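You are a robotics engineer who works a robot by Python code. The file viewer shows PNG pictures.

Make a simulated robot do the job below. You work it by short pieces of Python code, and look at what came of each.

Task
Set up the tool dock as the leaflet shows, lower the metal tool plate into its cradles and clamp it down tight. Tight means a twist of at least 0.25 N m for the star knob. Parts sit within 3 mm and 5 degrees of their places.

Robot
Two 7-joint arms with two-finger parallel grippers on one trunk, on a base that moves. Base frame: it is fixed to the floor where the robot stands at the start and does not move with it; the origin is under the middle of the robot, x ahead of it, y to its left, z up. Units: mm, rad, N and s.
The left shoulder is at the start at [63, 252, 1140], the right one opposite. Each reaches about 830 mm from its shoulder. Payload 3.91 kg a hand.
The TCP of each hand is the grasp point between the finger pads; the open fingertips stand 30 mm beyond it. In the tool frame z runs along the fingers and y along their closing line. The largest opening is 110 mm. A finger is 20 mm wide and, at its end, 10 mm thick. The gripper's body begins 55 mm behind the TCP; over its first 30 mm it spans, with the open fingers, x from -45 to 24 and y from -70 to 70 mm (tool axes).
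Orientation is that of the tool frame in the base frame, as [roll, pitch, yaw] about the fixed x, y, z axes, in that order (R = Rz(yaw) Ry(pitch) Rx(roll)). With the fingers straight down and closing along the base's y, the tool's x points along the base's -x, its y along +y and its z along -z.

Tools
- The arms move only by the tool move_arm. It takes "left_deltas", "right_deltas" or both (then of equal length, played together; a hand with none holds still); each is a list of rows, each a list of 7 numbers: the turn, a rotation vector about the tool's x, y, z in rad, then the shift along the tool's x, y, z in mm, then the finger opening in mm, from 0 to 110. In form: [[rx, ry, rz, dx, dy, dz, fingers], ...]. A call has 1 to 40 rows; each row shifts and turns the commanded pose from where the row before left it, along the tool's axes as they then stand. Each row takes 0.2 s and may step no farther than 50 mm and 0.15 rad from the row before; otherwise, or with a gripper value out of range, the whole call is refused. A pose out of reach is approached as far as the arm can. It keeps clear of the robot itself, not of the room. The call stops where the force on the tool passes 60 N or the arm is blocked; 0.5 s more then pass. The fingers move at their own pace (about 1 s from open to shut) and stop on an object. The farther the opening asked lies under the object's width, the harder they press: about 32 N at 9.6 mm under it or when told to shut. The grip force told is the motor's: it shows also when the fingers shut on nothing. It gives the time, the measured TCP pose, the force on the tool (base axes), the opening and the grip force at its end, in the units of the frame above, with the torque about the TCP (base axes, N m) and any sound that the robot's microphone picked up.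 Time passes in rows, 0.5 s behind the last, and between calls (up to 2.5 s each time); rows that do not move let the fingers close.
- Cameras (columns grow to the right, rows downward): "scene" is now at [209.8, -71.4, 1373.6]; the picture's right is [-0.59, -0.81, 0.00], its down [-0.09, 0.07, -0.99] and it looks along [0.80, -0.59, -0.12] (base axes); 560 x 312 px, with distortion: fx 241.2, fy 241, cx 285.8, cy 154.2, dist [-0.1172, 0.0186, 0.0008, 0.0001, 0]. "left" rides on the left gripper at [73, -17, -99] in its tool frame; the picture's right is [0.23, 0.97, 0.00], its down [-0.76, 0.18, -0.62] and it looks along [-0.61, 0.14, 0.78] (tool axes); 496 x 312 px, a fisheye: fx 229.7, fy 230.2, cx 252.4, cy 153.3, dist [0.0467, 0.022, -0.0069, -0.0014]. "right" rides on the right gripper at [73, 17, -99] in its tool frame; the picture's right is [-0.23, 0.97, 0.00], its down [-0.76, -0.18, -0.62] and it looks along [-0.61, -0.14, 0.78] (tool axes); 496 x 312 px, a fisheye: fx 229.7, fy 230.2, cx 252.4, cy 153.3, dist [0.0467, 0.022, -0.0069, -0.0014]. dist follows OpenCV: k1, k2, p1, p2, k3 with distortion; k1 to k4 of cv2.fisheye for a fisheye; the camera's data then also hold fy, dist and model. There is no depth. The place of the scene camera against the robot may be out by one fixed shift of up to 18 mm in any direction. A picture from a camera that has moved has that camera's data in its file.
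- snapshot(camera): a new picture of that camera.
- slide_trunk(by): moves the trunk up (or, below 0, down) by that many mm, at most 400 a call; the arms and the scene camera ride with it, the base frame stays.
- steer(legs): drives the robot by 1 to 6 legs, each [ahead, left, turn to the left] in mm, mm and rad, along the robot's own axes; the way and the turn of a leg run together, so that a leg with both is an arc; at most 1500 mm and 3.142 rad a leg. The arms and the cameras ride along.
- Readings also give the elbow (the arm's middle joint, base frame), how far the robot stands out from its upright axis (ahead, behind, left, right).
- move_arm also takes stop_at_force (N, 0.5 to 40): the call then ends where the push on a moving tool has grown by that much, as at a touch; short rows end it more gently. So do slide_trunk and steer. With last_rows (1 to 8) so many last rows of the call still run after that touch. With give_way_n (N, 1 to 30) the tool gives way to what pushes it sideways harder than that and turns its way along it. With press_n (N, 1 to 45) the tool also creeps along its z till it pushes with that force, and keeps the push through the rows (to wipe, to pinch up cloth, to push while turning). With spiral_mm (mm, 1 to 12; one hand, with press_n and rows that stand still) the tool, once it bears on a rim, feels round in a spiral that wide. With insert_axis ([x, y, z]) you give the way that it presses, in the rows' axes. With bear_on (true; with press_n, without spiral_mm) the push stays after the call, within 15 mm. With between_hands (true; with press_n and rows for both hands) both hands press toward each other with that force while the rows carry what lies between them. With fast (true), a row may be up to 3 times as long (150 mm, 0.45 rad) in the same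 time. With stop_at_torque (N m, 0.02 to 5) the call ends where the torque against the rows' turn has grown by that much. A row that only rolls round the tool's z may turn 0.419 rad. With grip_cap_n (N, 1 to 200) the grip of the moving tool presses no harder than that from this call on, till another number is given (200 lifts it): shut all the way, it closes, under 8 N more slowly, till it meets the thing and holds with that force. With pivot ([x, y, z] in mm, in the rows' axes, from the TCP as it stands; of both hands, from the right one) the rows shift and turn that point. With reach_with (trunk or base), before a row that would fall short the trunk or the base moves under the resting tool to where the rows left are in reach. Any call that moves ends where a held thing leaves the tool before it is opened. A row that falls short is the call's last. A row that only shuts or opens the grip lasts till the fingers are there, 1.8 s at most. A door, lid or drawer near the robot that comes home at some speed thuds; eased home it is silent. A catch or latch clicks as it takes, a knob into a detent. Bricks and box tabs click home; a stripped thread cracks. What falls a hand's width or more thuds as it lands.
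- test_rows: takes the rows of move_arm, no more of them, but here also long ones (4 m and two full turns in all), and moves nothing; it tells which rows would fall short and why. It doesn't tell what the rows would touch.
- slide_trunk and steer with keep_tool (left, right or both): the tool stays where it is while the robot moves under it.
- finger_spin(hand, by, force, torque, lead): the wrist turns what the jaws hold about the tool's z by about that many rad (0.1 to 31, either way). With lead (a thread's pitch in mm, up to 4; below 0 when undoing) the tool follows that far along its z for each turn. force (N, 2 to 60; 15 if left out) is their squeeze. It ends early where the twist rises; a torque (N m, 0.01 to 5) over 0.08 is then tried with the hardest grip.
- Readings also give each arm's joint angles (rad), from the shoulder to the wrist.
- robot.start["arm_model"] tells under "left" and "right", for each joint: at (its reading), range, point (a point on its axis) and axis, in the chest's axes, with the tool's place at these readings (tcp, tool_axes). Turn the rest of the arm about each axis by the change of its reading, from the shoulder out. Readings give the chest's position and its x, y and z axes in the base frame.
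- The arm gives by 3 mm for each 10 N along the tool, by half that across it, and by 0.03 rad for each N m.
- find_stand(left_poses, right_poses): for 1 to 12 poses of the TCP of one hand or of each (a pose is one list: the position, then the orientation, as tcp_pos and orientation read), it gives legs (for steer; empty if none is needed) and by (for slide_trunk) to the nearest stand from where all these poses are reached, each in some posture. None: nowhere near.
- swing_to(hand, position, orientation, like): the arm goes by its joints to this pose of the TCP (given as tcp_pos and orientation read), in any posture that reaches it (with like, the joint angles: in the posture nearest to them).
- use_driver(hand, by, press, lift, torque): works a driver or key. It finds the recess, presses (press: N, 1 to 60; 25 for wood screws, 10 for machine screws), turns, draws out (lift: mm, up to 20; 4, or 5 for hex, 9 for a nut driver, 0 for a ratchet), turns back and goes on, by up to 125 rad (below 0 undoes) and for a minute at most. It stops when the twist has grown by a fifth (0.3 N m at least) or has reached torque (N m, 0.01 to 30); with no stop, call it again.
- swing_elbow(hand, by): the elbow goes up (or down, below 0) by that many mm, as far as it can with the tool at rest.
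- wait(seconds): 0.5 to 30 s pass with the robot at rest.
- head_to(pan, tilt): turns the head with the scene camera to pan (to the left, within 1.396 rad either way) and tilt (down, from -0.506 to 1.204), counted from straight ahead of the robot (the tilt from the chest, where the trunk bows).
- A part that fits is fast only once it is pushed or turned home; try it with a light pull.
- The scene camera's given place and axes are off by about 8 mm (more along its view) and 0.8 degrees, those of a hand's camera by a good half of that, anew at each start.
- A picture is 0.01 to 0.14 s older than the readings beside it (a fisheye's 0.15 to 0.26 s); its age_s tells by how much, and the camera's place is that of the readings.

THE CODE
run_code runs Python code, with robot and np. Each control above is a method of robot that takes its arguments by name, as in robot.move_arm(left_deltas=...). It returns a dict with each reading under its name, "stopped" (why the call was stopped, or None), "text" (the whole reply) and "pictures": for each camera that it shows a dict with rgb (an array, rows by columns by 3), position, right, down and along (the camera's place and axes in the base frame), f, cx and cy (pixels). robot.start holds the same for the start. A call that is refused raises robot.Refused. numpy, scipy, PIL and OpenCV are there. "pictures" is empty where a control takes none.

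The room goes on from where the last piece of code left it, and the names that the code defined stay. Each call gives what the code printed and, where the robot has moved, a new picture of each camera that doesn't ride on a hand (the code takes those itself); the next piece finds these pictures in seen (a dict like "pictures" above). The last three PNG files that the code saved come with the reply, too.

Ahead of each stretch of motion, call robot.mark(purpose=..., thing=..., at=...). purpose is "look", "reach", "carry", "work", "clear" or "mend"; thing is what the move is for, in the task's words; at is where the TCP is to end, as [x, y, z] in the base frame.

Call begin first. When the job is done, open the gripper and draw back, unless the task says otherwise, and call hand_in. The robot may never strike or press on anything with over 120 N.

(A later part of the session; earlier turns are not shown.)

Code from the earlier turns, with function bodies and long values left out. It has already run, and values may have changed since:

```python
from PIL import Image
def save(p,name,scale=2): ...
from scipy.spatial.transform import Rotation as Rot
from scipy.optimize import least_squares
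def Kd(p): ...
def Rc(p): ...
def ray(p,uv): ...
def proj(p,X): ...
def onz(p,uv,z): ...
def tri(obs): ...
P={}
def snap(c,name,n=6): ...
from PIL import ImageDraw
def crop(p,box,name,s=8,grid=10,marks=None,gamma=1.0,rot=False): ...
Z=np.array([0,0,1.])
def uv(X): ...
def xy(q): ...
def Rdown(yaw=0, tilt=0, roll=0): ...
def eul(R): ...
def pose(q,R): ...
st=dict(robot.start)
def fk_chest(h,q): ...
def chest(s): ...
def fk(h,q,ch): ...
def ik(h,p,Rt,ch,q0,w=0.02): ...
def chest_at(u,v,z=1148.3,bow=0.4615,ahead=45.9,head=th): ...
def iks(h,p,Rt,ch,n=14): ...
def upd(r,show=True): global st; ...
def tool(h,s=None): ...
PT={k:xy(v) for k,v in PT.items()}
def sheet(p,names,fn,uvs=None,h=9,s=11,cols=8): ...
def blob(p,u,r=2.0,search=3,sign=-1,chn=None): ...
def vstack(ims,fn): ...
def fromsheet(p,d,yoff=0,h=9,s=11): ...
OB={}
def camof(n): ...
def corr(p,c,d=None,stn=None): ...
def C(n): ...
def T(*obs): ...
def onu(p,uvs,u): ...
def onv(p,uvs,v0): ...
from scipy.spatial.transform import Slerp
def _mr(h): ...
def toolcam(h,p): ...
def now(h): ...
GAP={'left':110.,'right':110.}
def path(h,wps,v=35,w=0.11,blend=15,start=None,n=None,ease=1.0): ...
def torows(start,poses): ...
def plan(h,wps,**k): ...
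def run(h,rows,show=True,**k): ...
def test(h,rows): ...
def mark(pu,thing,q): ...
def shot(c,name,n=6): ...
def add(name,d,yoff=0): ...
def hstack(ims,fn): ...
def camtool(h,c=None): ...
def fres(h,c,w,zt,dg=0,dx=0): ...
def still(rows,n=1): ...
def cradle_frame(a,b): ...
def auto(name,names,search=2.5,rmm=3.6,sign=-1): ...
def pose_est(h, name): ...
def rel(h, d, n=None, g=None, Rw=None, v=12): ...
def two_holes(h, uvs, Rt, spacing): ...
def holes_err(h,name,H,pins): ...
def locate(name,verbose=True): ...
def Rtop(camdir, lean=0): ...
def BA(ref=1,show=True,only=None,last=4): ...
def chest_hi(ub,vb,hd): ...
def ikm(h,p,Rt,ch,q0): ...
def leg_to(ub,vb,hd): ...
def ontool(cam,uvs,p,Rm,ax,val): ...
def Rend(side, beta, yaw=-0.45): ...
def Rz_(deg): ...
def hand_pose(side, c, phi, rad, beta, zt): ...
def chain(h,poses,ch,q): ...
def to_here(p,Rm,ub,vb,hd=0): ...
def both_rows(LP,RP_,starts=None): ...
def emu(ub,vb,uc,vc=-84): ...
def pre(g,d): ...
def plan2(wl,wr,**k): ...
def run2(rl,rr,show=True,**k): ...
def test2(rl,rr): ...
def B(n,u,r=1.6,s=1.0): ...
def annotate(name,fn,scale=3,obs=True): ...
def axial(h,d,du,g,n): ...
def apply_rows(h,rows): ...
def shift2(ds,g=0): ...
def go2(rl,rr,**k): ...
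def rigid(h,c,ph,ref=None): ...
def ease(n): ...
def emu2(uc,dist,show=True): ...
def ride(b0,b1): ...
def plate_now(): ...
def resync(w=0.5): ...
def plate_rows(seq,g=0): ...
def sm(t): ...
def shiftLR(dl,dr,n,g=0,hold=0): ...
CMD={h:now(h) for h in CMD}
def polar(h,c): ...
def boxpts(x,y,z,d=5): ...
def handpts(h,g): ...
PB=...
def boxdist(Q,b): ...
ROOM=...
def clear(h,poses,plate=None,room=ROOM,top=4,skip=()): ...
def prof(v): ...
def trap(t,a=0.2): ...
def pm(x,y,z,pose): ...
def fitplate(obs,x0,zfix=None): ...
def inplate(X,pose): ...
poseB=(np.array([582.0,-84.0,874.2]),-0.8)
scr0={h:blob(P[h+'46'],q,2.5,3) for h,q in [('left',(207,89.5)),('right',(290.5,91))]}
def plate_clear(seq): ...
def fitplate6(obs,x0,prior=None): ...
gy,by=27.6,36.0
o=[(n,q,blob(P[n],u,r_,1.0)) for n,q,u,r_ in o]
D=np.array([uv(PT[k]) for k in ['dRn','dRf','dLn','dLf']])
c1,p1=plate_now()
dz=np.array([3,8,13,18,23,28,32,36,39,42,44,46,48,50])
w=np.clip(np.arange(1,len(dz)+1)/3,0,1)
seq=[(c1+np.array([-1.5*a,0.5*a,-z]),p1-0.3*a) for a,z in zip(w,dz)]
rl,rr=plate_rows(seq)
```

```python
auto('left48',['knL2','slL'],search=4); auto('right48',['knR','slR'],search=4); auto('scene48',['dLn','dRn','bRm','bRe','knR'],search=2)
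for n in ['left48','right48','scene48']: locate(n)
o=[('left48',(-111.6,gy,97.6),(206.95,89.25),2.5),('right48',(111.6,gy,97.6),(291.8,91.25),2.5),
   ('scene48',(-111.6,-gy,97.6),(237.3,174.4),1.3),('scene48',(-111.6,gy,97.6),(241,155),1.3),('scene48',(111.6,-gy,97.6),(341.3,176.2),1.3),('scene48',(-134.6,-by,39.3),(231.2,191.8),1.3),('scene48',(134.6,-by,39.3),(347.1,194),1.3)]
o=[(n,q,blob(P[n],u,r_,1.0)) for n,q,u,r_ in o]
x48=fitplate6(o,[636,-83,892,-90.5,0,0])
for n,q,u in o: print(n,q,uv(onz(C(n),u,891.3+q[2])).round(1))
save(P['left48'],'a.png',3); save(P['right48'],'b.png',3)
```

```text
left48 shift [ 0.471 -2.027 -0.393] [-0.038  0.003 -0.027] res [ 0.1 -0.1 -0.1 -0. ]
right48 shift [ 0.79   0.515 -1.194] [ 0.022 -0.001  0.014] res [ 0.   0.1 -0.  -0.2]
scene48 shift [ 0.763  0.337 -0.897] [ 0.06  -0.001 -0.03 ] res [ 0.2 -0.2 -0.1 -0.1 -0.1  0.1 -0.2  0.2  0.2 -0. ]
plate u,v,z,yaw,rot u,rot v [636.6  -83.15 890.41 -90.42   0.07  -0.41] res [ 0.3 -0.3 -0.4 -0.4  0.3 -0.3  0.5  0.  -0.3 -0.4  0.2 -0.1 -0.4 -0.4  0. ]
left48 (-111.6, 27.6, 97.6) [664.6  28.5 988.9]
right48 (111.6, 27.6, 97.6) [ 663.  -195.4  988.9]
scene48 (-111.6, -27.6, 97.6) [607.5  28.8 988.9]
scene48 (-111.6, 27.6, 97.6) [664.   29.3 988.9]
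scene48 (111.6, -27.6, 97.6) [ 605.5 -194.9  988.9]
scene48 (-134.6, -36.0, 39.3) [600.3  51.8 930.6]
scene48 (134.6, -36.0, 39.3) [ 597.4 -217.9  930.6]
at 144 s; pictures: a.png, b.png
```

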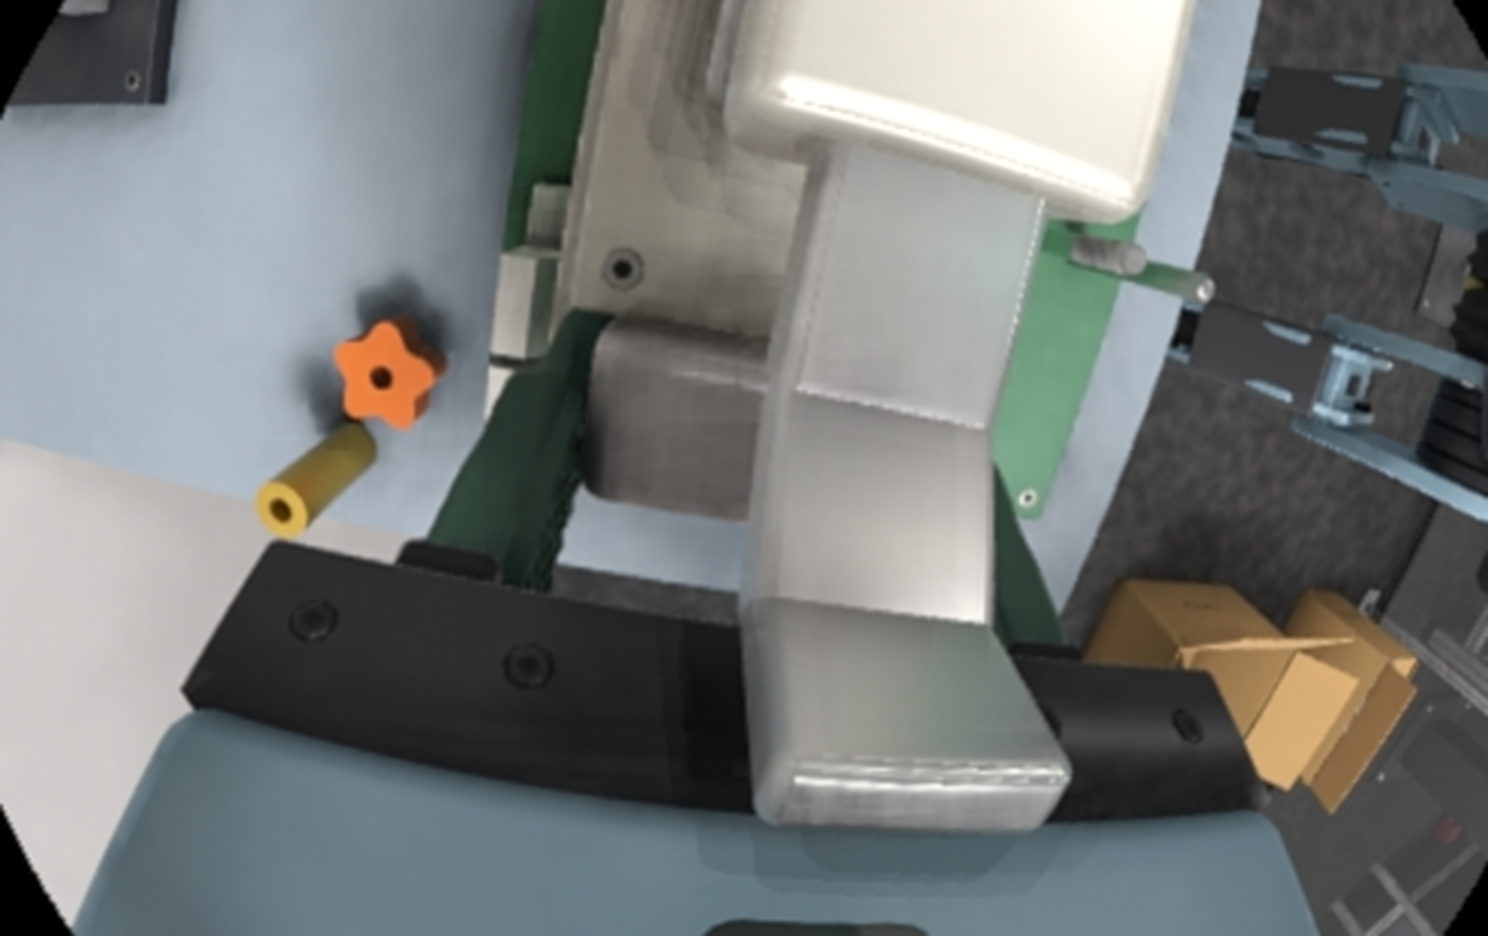

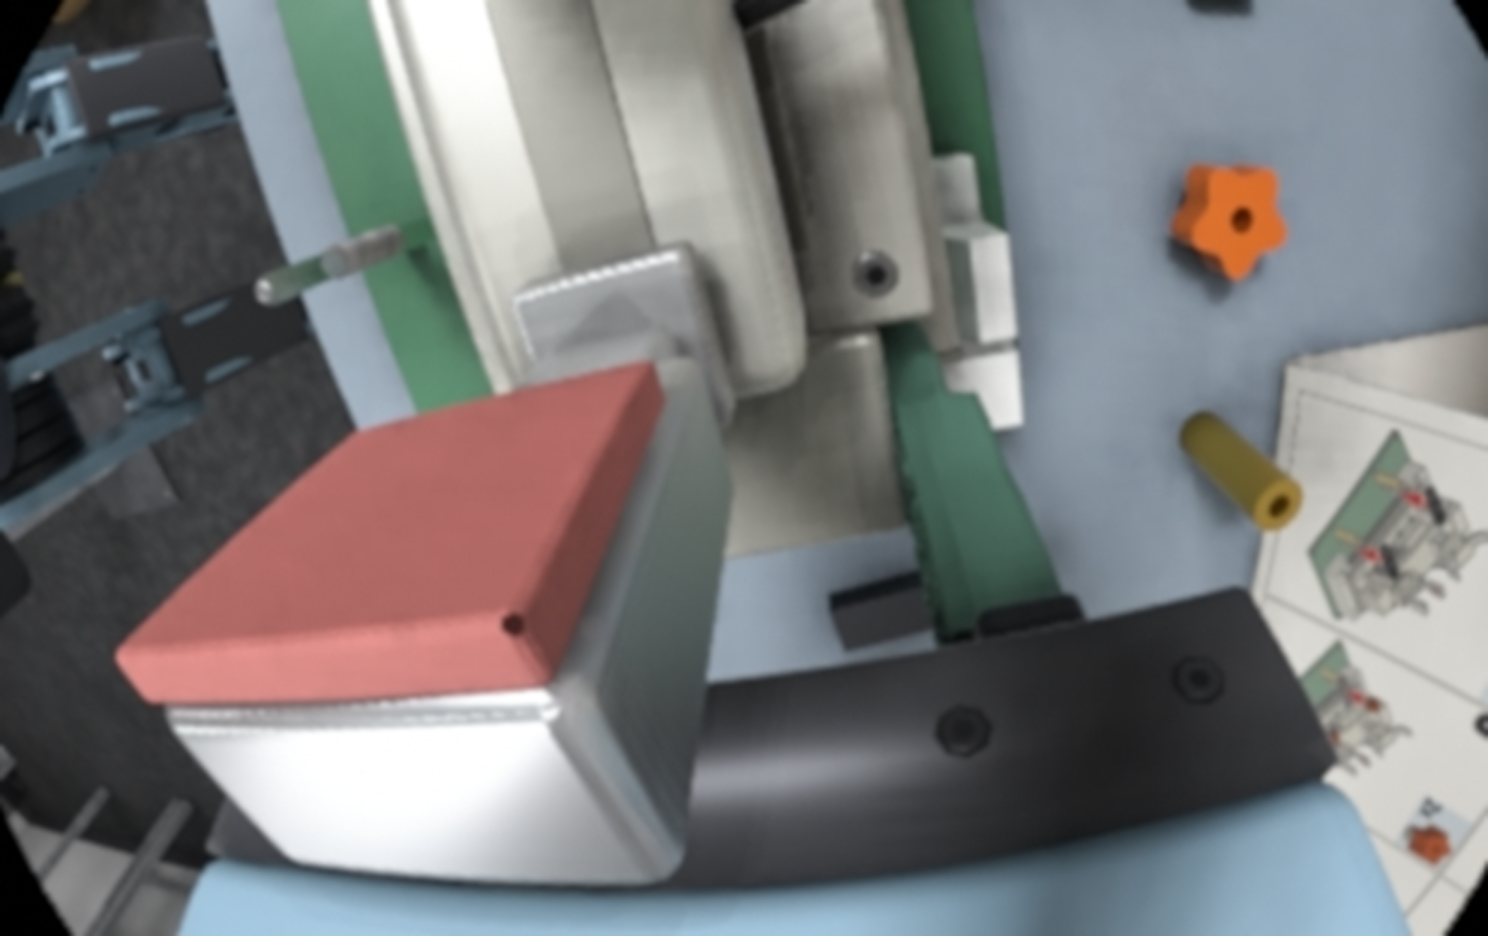

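```python
rl,rr=shiftLR([0,0,-4],[0,0,-3.5],2,hold=2)
r=go2(rl,rr); fl,fr=uv(st['left_mean force']),uv(st['right_mean force']); print(fl,fr)
if fl[2]>-8 and fr[2]>-8:
    mark('clear','metal tool plate',[636,75,1035])
    r=run2([[0,0,0,0,0,0,82]],[[0,0,0,0,0,0,76]])
    CMD={h:now(h) for h in CMD}
    shot('scene','scene49'); shot('left','left49'); shot('right','right49')
    crop(P['scene49'],(190,90,400,260),'c.png',s=7)
```

```text
t 145.0 stopped: None
  >> left joints allow a turn about the tool's z of: [2.443, -3.491]
  >> right joints allow a turn about the tool's z of: [3.491, -2.443]
  left uvz [636.5  59.2 982.2] F [ 0.6  0.1 -2.7] T [0.03 0.   0.01] gap 59.9 grip 31.1 q [ 1.6   0.71 -1.64  1.77 -1.57  1.19 -0.55]
  right uvz [ 633.  -226.7  980.9] F [ 0.3  2.9 -4.5] T [-0.38 -0.05  0.25] gap 54.1 grip 31.3 q [ 1.69  0.69 -1.76  1.79 -1.56  1.18 -0.48]
[ 0.496  1.014 -5.1  ] [ 1.05   2.584 -5.08 ]
t 147.6 stopped: None
  >> left joints allow a turn about the tool's z of: [2.443, -3.491]
  >> right joints allow a turn about the tool's z of: [3.491, -2.443]
  left uvz [636.1  59.6 981.9] F [0.1 0.2 0.1] T [ 0.03 -0.06 -0.01] gap 82.0 grip 0.1 q [ 1.6   0.71 -1.63  1.78 -1.57  1.19 -0.54]
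  right uvz [ 633.7 -227.8  979.7] F [ 0.2  0.3 -0.3] T [-0.03 -0.01  0.  ] gap 76.0 grip 0.0 q [ 1.69  0.69 -1.75  1.79 -1.56  1.19 -0.47]
at 148 s; pictures: scene, c.png
```

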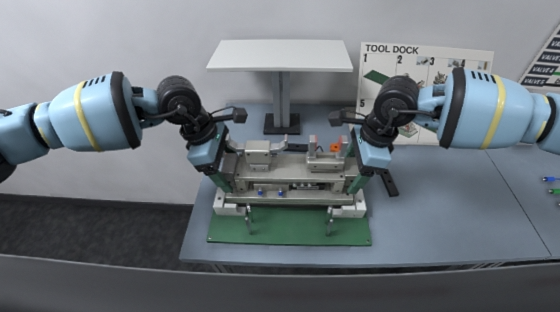

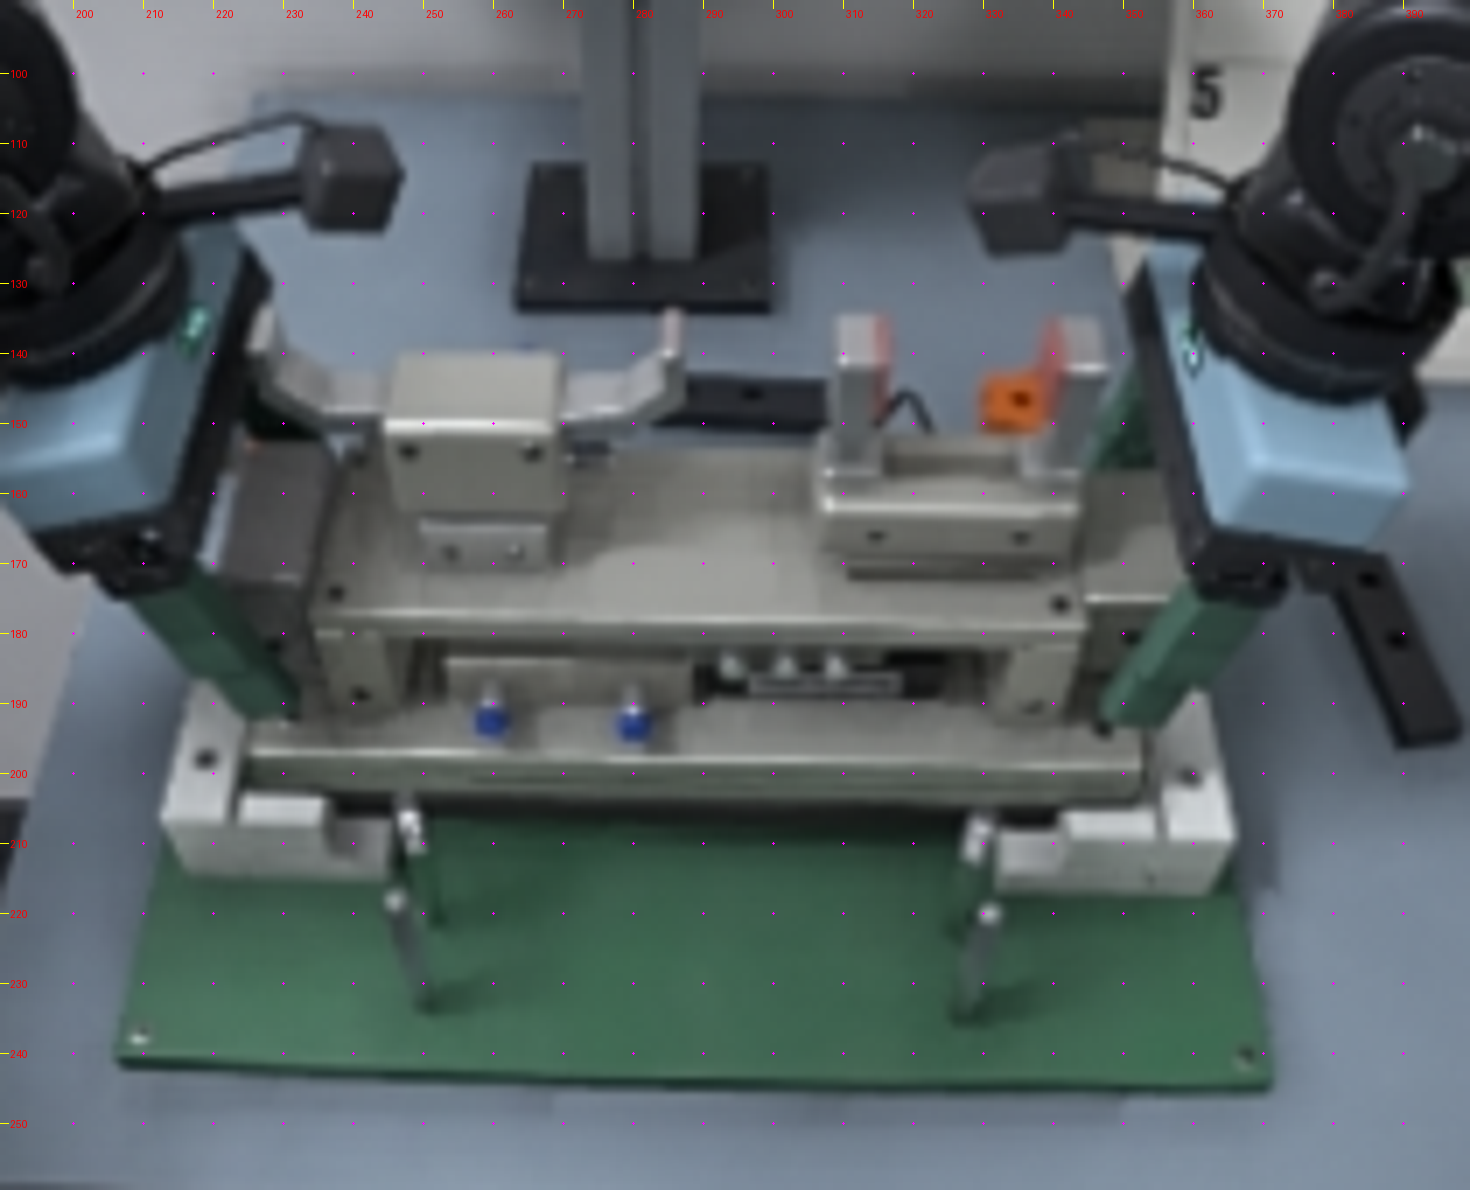

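```python
poseD=(np.array([636.4,-83.2,891.0]),-90.45); poseS=(np.array([909.9,-65.2,1122.5]),89.8)
def wire(name,box,s,boxes,tf,fn=None,gamma=1):
    x0,y0,x1,y1=box; c=C(name); a=(255*(c['rgb']/255.)**gamma).astype(np.uint8)
    im=Image.fromarray(a).crop(box).resize(((x1-x0)*s,(y1-y0)*s),Image.BICUBIC); d=ImageDraw.Draw(im)
    for b in boxes:
        for ax in range(3):
            o_=[i for i in range(3) if i!=ax]
            for i in b[o_[0]]:
                for j in b[o_[1]]:
                    L=np.zeros((8,3)); L[:,ax]=np.linspace(*b[ax],8); L[:,o_[0]]=i; L[:,o_[1]]=j
                    q=proj(c,[tf(l) for l in L]); d.line([tuple(v) for v in (q-[x0,y0]+.5)*s],fill=(255,0,255))
    if fn: im.save(fn)
    return im
auto('scene49',['dLn','dRn','bRm','bRe','knR'],search=2); locate('scene49')
bs=[PB[k] for k in ['pbody','pf1','pf2','hbody','horn']]
wire('scene49',(215,125,360,185),11,bs,lambda l:pm(*l,poseD),'a.png')
wire('scene36',(215,75,360,145),11,bs,lambda l:pm(*l,poseS),'b.png')
hstack([wire('left45',(190,0,360,160),5,bs,lambda l:pm(*l,poseB)),wire('right45',(130,0,310,160),5,bs,lambda l:pm(*l,poseB))],'c.png')
```

```text
scene49 shift [ 0.643  0.455 -0.759] [ 0.048 -0.007 -0.018] res [ 0.2 -0.1 -0.2 -0.  -0.1  0.1 -0.   0.1  0.1 -0. ]
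at 148 s; pictures: a.png, b.png, c.png
```

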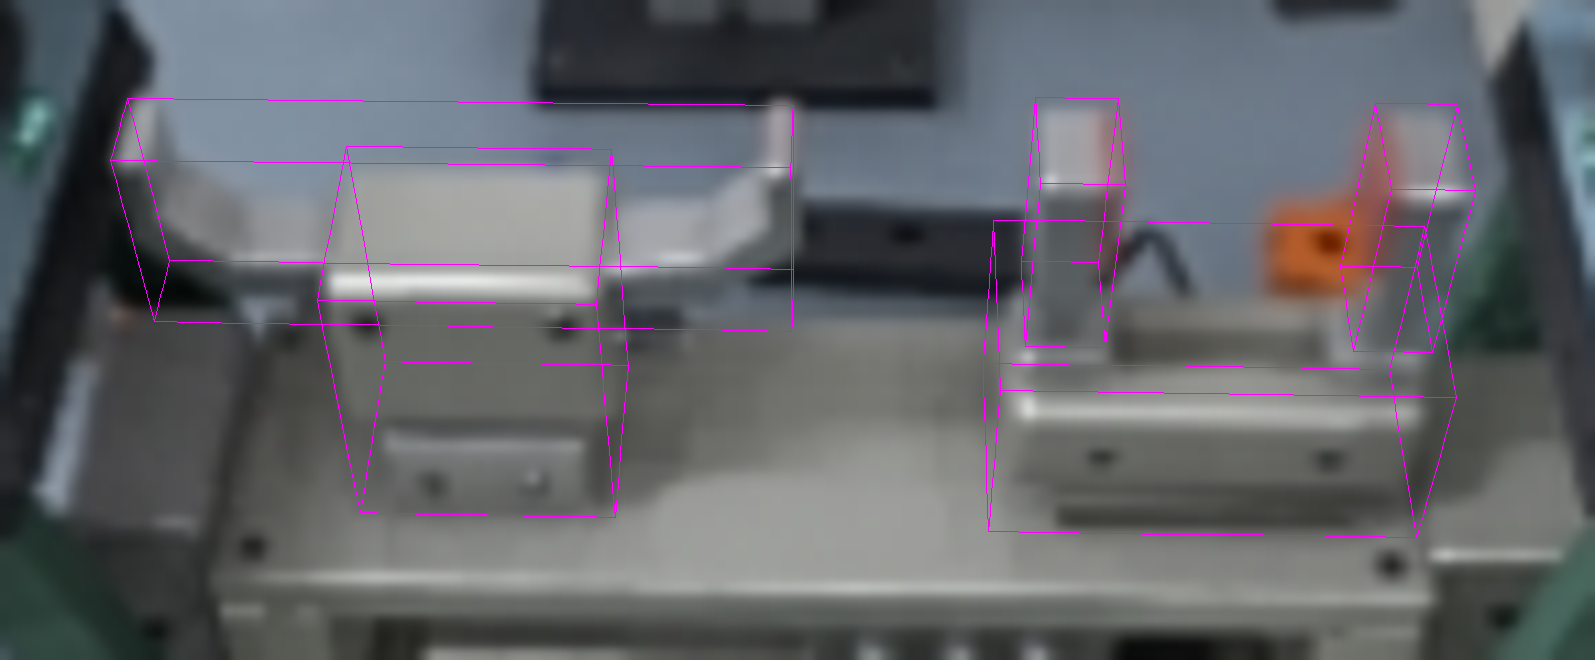

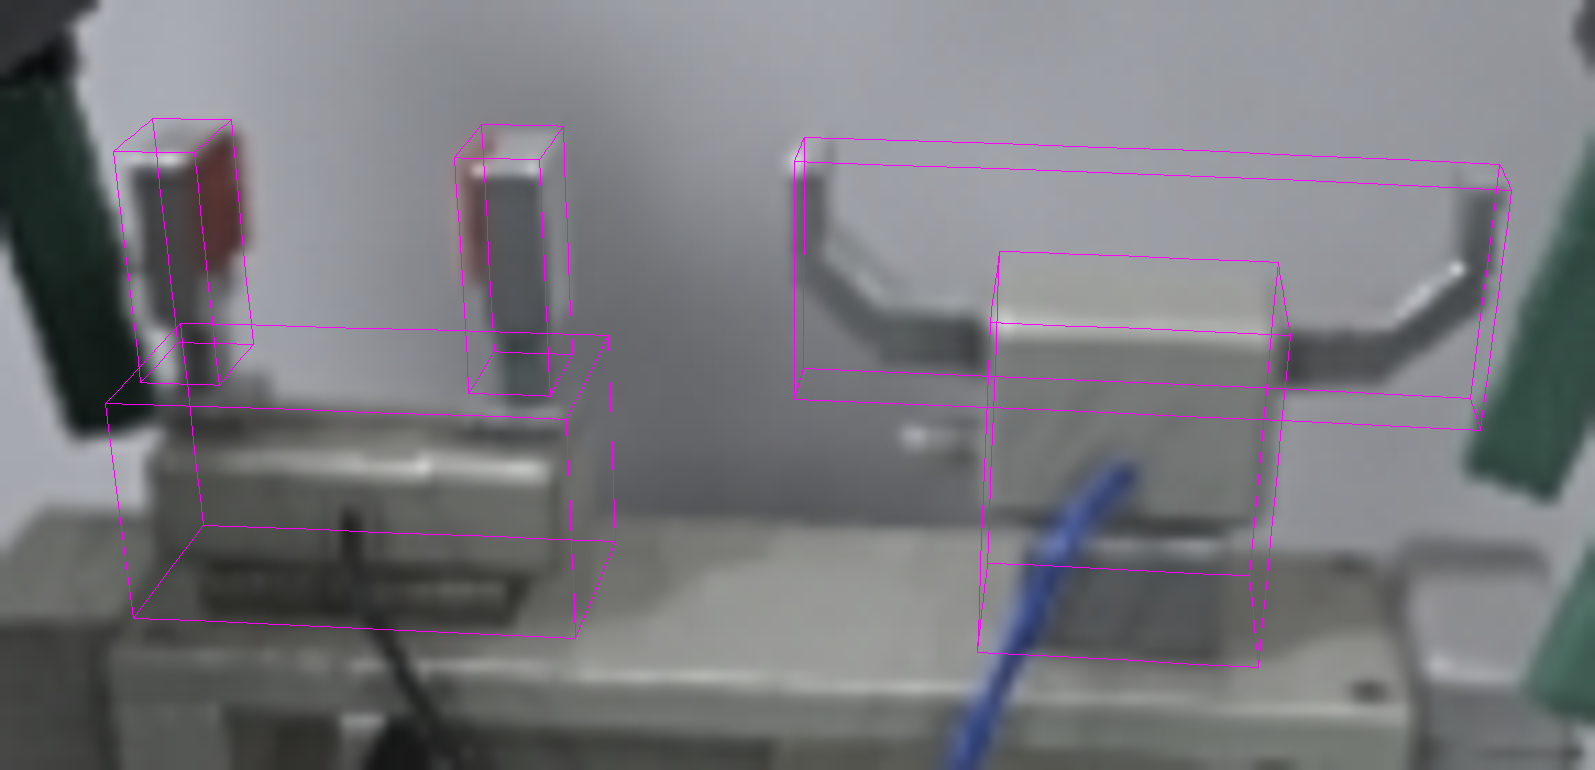

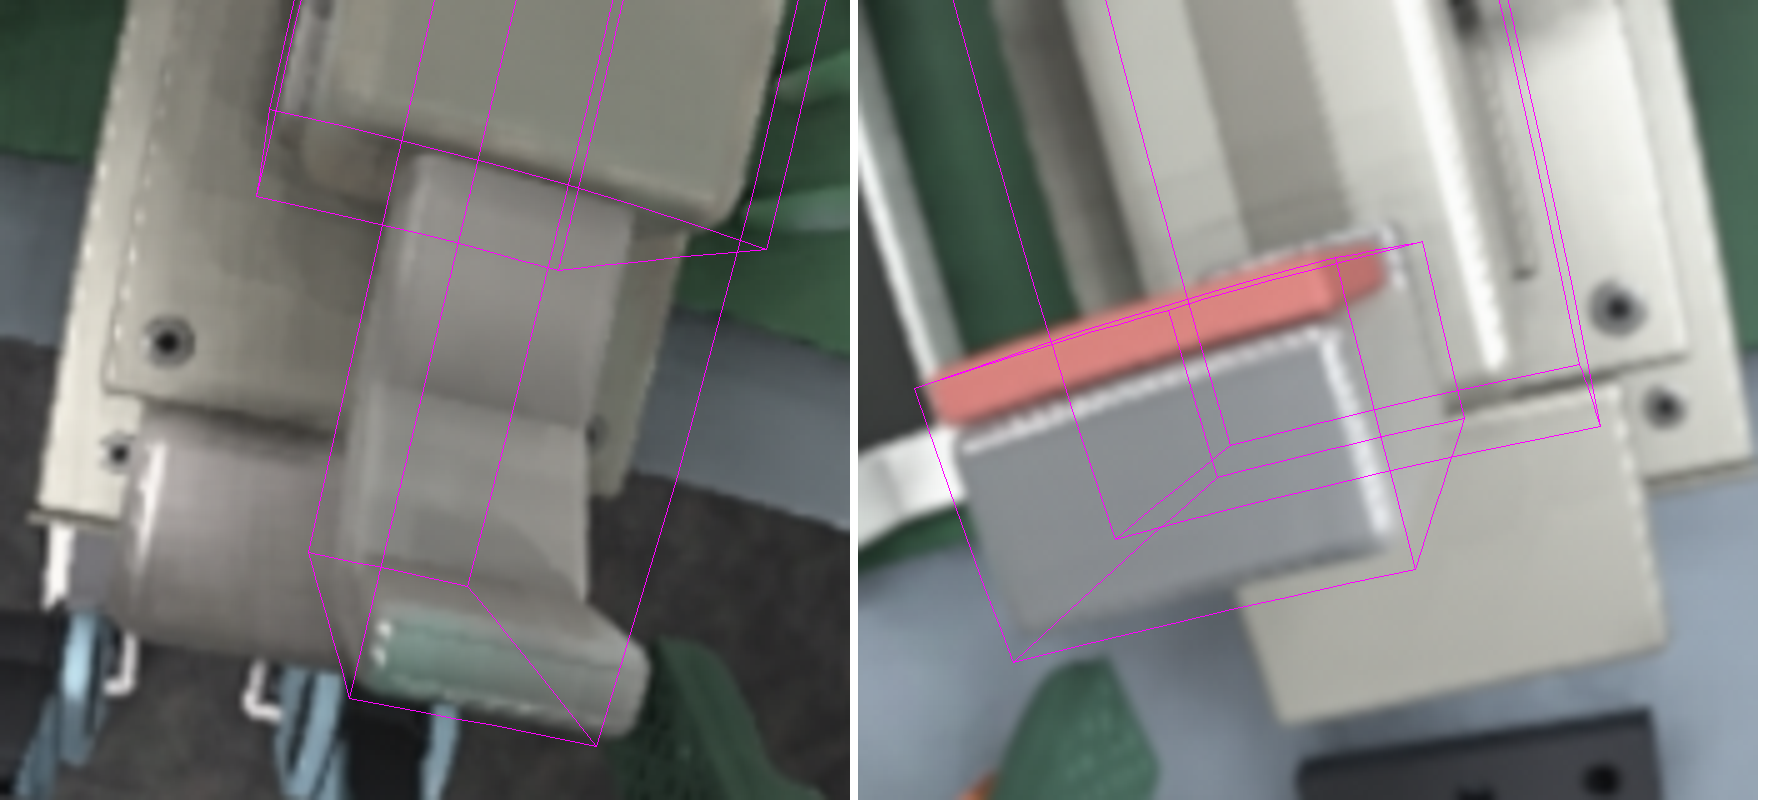

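```python
PB.update(pbody=((35,116),(-20,20),(97,135)),hbody=((-91,-42),(-19,19),(97,160)),horn=((-128,-5),(-10,8),(140,184)))
ROOM.update(column=((895,940),(-82,-35),(860,1112)),foot=((865,965),(-108,-10),(860,870)))
def leafpts():
    return np.array([[830+133*a,v_,860+270*a] for a in np.linspace(0,1,28) for v_ in np.linspace(-287,-620,34)])
def armclear(h,poses,plate=None,q0=None):
    q=np.array(st[h+'_joint angles']) if q0 is None else q0; ch=chest(st); out={}
    for i,(p,Rm,g) in enumerate(poses):
        q,e,a=ik(h,p,Rm,ch,q); pts=fk(h,q,ch)[2]; el,wr=pts[3],pts[5]
        L=np.linalg.norm(el-wr)
        for d,rad in [(0,50),(40,48),(75,66),(110,66),(150,55),(200,45),(L,60)]:
            X=wr+(el-wr)*d/L; Xu=uv(X)[None]
            items=[(k,Xu,b) for k,b in ROOM.items()]
            if plate is not None: items+=[(k,inplate(X,plate)[None],b) for k,b in PB.items()]
            for k,Q,b in items:
                dd=boxdist(Q,b)-rad
                if k not in out or dd<out[k][0]: out[k]=(round(float(dd)),i,round(d))
    print(' arm',h,sorted([(v,k) for k,v in out.items()])[:3],'q',q.round(2),'elbow',uv(el).round(),'err',round(e,1)); return q
TS=np.radians(15); RS=Rdown(0,TS)
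def sleeve_tcp(top,Rm=RS): return np.array(top)-[0,0,12]-uv(17*Rm[:,2])
gS={'left':sleeve_tcp(uv(PT['slL'])),'right':sleeve_tcp(uv(PT['slR']))}
zb=uv(RS[:,2]); W={}
for h,s_ in [('left',1),('right',-1)]:
    p,Rm=CMD[h]; pu=uv(p); za=uv(Rm[:,2])
    preS=gS[h]-zb*38
    Rmid=Slerp([0,1],Rot.from_matrix([Rm,RS]))
    W[h]=[(pu-za*52,Rm,GAP[h]),(pu-za*62+[25,s_*28,0],Rmid(0.15).as_matrix(),70),(preS+[-22,0,48],Rmid(0.9).as_matrix(),48),(preS,RS,44)]
nn=max(len(path(h,W[h],v=22,w=0.12,start=CMD[h])[1]) for h in W)
PP={h:path(h,W[h],v=22,w=0.12,start=CMD[h],n=nn)[1] for h in W}
for h in W:
    clear(h,PP[h]+[(xy(gS[h]),RS,44)],poseD,top=5); armclear(h,PP[h]+[(xy(gS[h]),RS,44)],poseD)
rl,rr=[torows(CMD[h],PP[h]) for h in W]
for r_ in (rl,rr): print(np.linalg.norm(np.array(r_)[:,3:6],axis=1).round(0),np.linalg.norm(np.array(r_)[:,:3],axis=1).max())
ok=test2(rl+[[0,0,0,0,0,38,44]],rr+[[0,0,0,0,0,38,44]])
```

```text
left [((9.1, 0), ('body', 'horn')), ((9.6, 0), ('finger', 'bridge')), ((9.8, 1), ('finger', 'hblk')), ((21.2, 0), ('cam', 'horn')), ((30.2, 19), ('cam', 'hblk'))]
 arm left [((61, 19, 0), 'shelf'), ((67, 19, 0), 'horn'), ((90, 19, 0), 'hblk')] q [ 1.58  0.53 -1.76  1.3  -1.84  1.09 -2.27] elbow [ 494.  315. 1198.] err 0.0
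right [((8.4, 0), ('finger', 'pblk')), ((10.9, 0), ('finger', 'bridge')), ((17.3, 0), ('cam', 'pf1')), ((17.8, 0), ('body', 'pf1')), ((24.8, 0), ('finger', 'pbody'))]
 arm right [((66, 19, 0), 'shelf'), ((72, 0, 0), 'pf1'), ((107, 19, 0), 'pblk')] q [ 1.62  0.53 -1.83  1.22 -1.76  1.04 -2.35] elbow [ 498. -474. 1206.] err 0.0
[ 9. 20. 20. 18. 18. 11.  9.  9.  9.  9.  9.  9.  9.  9.  9. 14. 21. 15.  6.] 0.11831634056883952
[ 9. 20. 20. 17. 18. 12. 11. 11. 11. 11. 11. 11. 11. 11. 11. 15. 21. 15.  6.] 0.11831276414639669
20 rows: every row is in reach
at 148 s; pictures: scene
```

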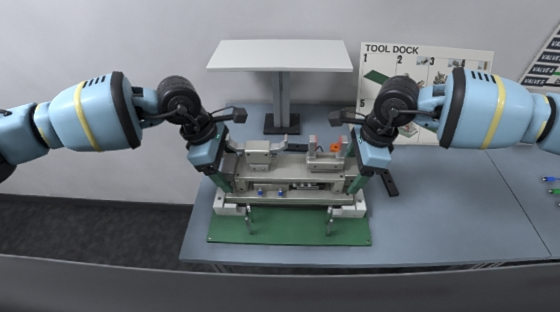

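```python
mark('reach','brass sleeves',gS['left'])
r=go2(still(rl),still(rr))
shot('scene','scene50'); shot('left','left50'); shot('right','right50')
save(P['left50'],'a.png',3); save(P['right50'],'b.png',3); crop(P['scene50'],(180,80,410,260),'c.png',s=6)
```

```text
t 152.4 stopped: None
  >> left joints allow a turn about the tool's z of: [0.698, -5.411]
  >> right joints allow a turn about the tool's z of: [5.411, -0.698]
  left uvz [761.8 129.4 954.7] F [ 0.7 -0.5  0.4] T [ 0.03 -0.01  0.  ] gap 44.2 grip 0.0 q [ 1.64  0.58 -1.74  1.4  -1.84  1.16 -2.24]
  right uvz [ 775.6 -310.8  955.7] F [ 1.  -0.6  0. ] T [ 0.01  0.01 -0.01] gap 44.3 grip 0.0 q [ 1.67  0.6  -1.8   1.35 -1.77  1.11 -2.3 ]
at 152 s; pictures: scene, a.png, b.png, c.png
```

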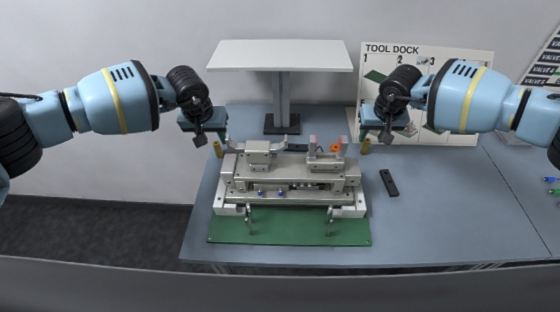

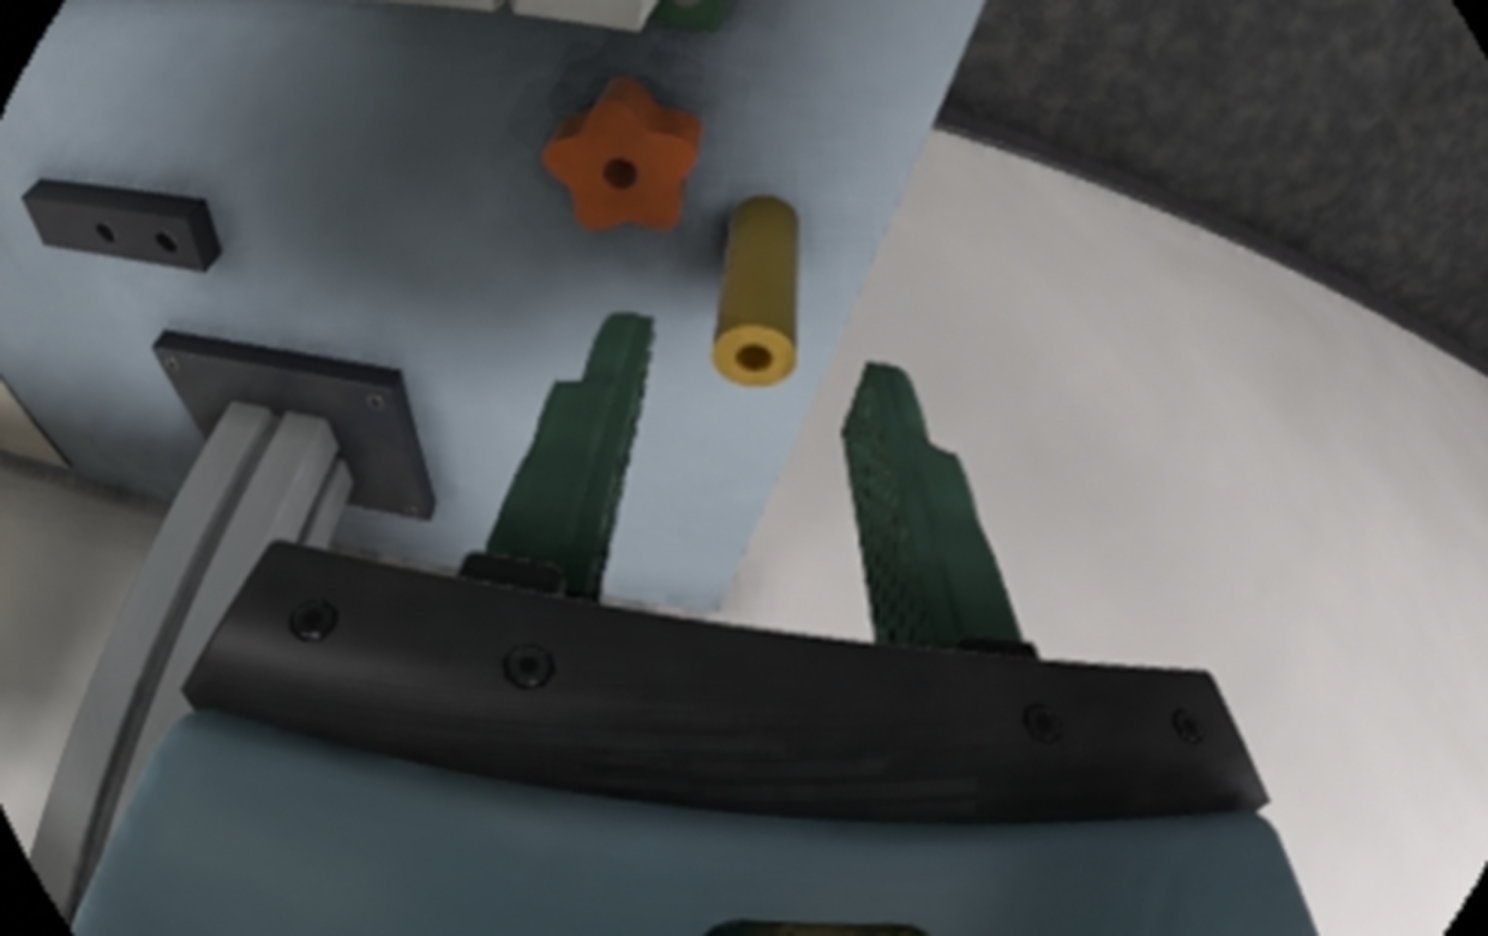

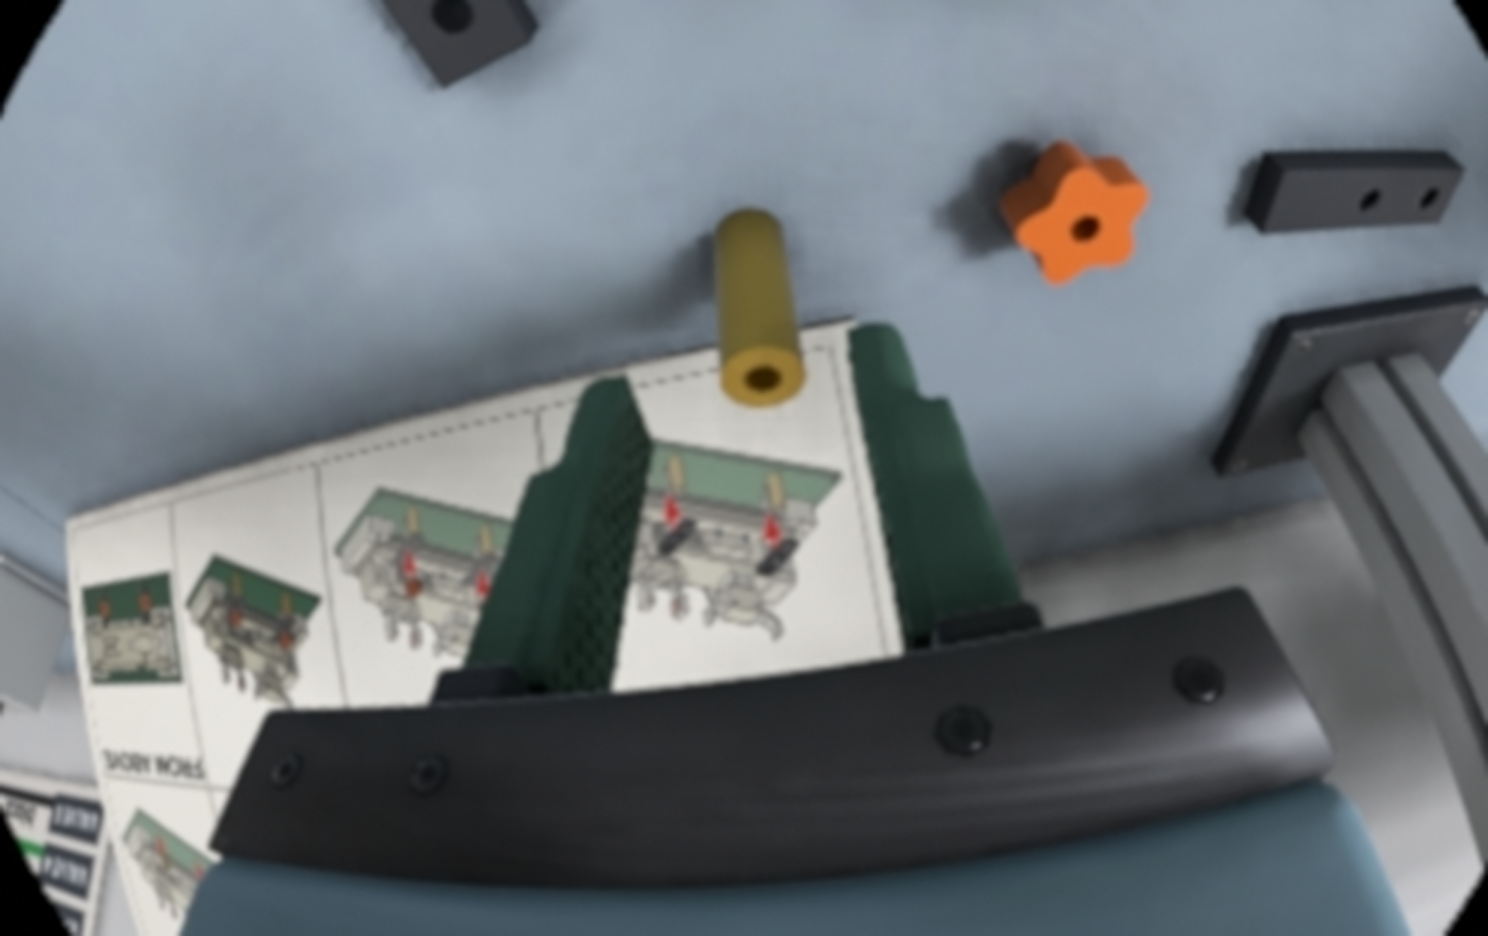

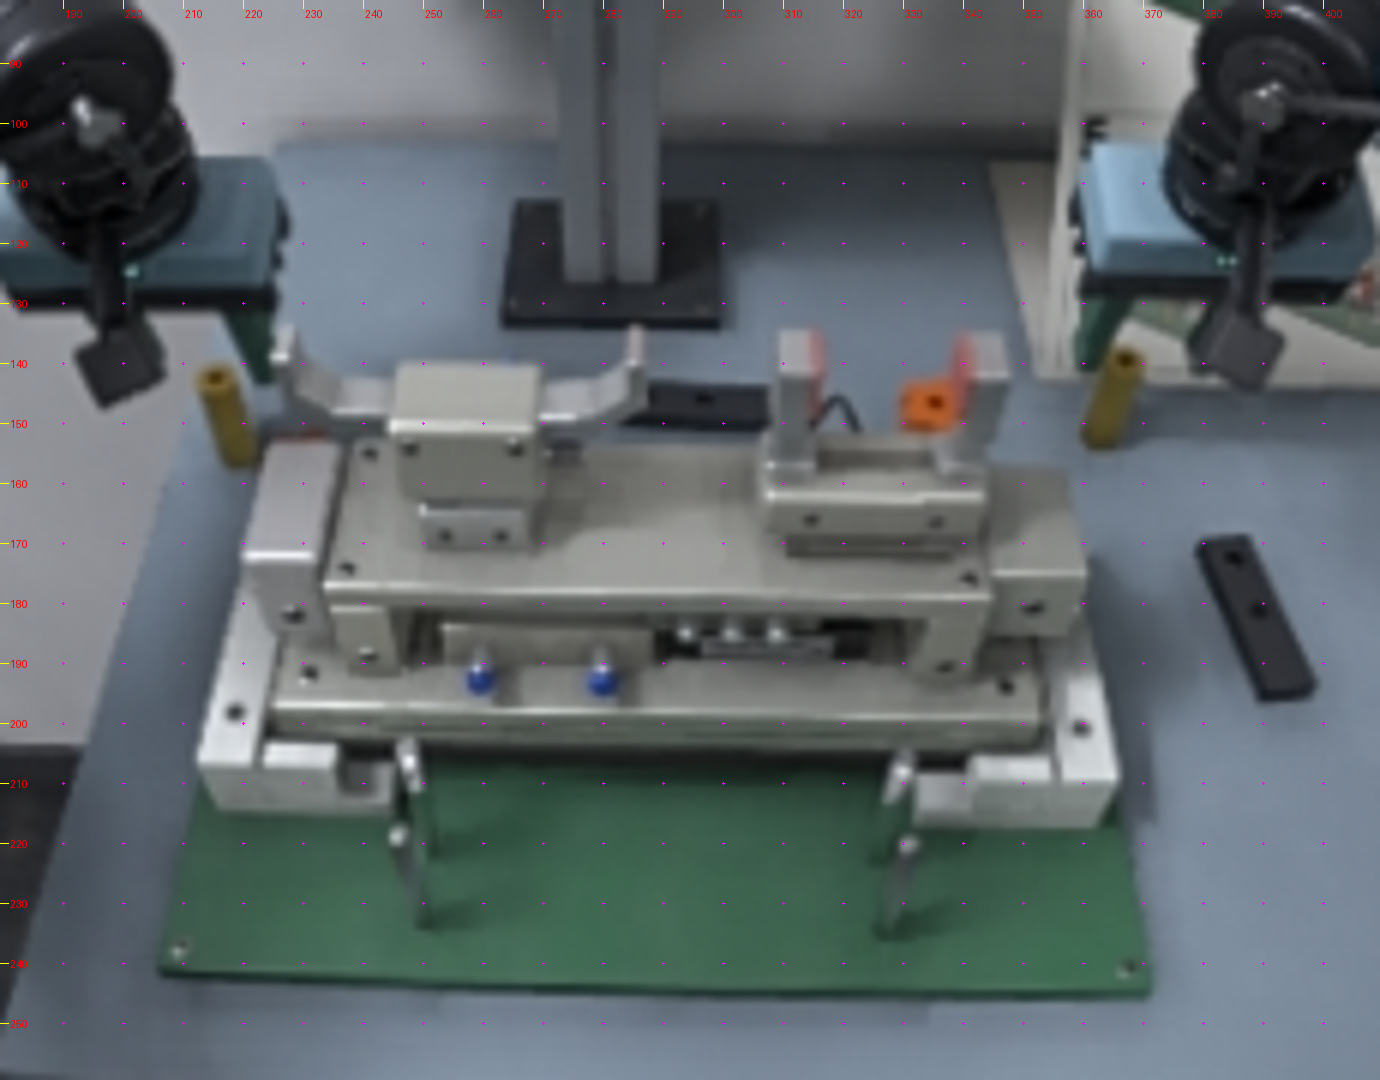

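```python
auto('left50',['slL','knL2','bLm','bLe'],search=6); auto('right50',['slR','knR','bLm','bLe','bRe'],search=8); auto('scene50',['dLn','dRn','bRm','bRe','knR','slL','slR'],search=2)
BA(only=['slL','slR','knR','knL2','bLm','bLe','bRm','bRe'],last=3)
for h,k in [('left','slL'),('right','slR')]:
    p,Rm=pose_est(h,h+'50'); g=xy(sleeve_tcp(uv(PT[k]),Rm)); print(h,uv(p),'to go (tool)',Rm.T@(g-p),'axis y',uv(Rm[:,1]),'z',uv(Rm[:,2]))
hstack([sheet(C('left50'),list(OB['left50']),None,cols=4),sheet(C('right50'),list(OB['right50']),None,cols=5)],'a.png')
crop(P['right50'],(15,130,300,260),'b.png',s=6,grid=0,rot=True)
```

```text
left [ 1.232 -1.526 -2.293] [ 0.37  -0.012  0.288]
right [ 2.451 -6.217  4.04 ] [-0.197  0.199 -0.043]
scene [ 3.351 10.853 -5.722] [ 0.475 -0.831 -0.448]
{0: (array([0.433, 0.563]), np.float64(-0.05)), 2: (array([-0.174,  0.207]), np.float64(0.01)), 3: (array([-0.276,  1.726]), np.float64(-0.02)), 4: (array([-0.047,  0.13 ]), np.float64(0.02)), 1: (array([0., 0.]), np.float64(0.0))} finger [ 9.442 27.145  0.347]
left50 rms 0.14 [ 0.34   0.447 -0.49 ] [ 0.088  0.013 -0.056] []
right50 rms 0.07 [-0.732  0.365 -0.791] [ 0.015  0.021 -0.064] []
scene50 rms 0.62 [ 0.607  0.222 -0.937] [ 0.065  0.009 -0.011] [('bRe', array([-1.4,  1.8]))]
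slL [775.3 129.1 917.4] [0.4 0.4 0.6]
slR [ 792.4 -308.4  917.4] [0.4 0.4 0.6]
knR [ 790.8 -219.9  887. ] [0.4 0.3 0.6]
bLm [ 805.2 -105.8  873.3] [0.4 0.3 0.6]
bLe [806.8 -75.8 873.4] [0.4 0.3 0.6]
bRm [ 675.5 -357.1  873.3] [0.4 0.4 0.6]
bRe [ 705.3 -353.5  873.4] [0.4 0.4 0.6]
knL2 [751.7  89.7 887. ] [0.4 0.4 0.7]
left [762.152 127.816 955.355] to go (tool) [ 0.357  1.114 34.686] axis y [0.001 1.    0.003] z [ 0.261  0.002 -0.965]
right [ 774.251 -310.801  955.179] to go (tool) [-4.478  2.317 35.801] axis y [0.012 1.    0.006] z [ 0.261  0.003 -0.965]
at 152 s; pictures: a.png, b.png
```

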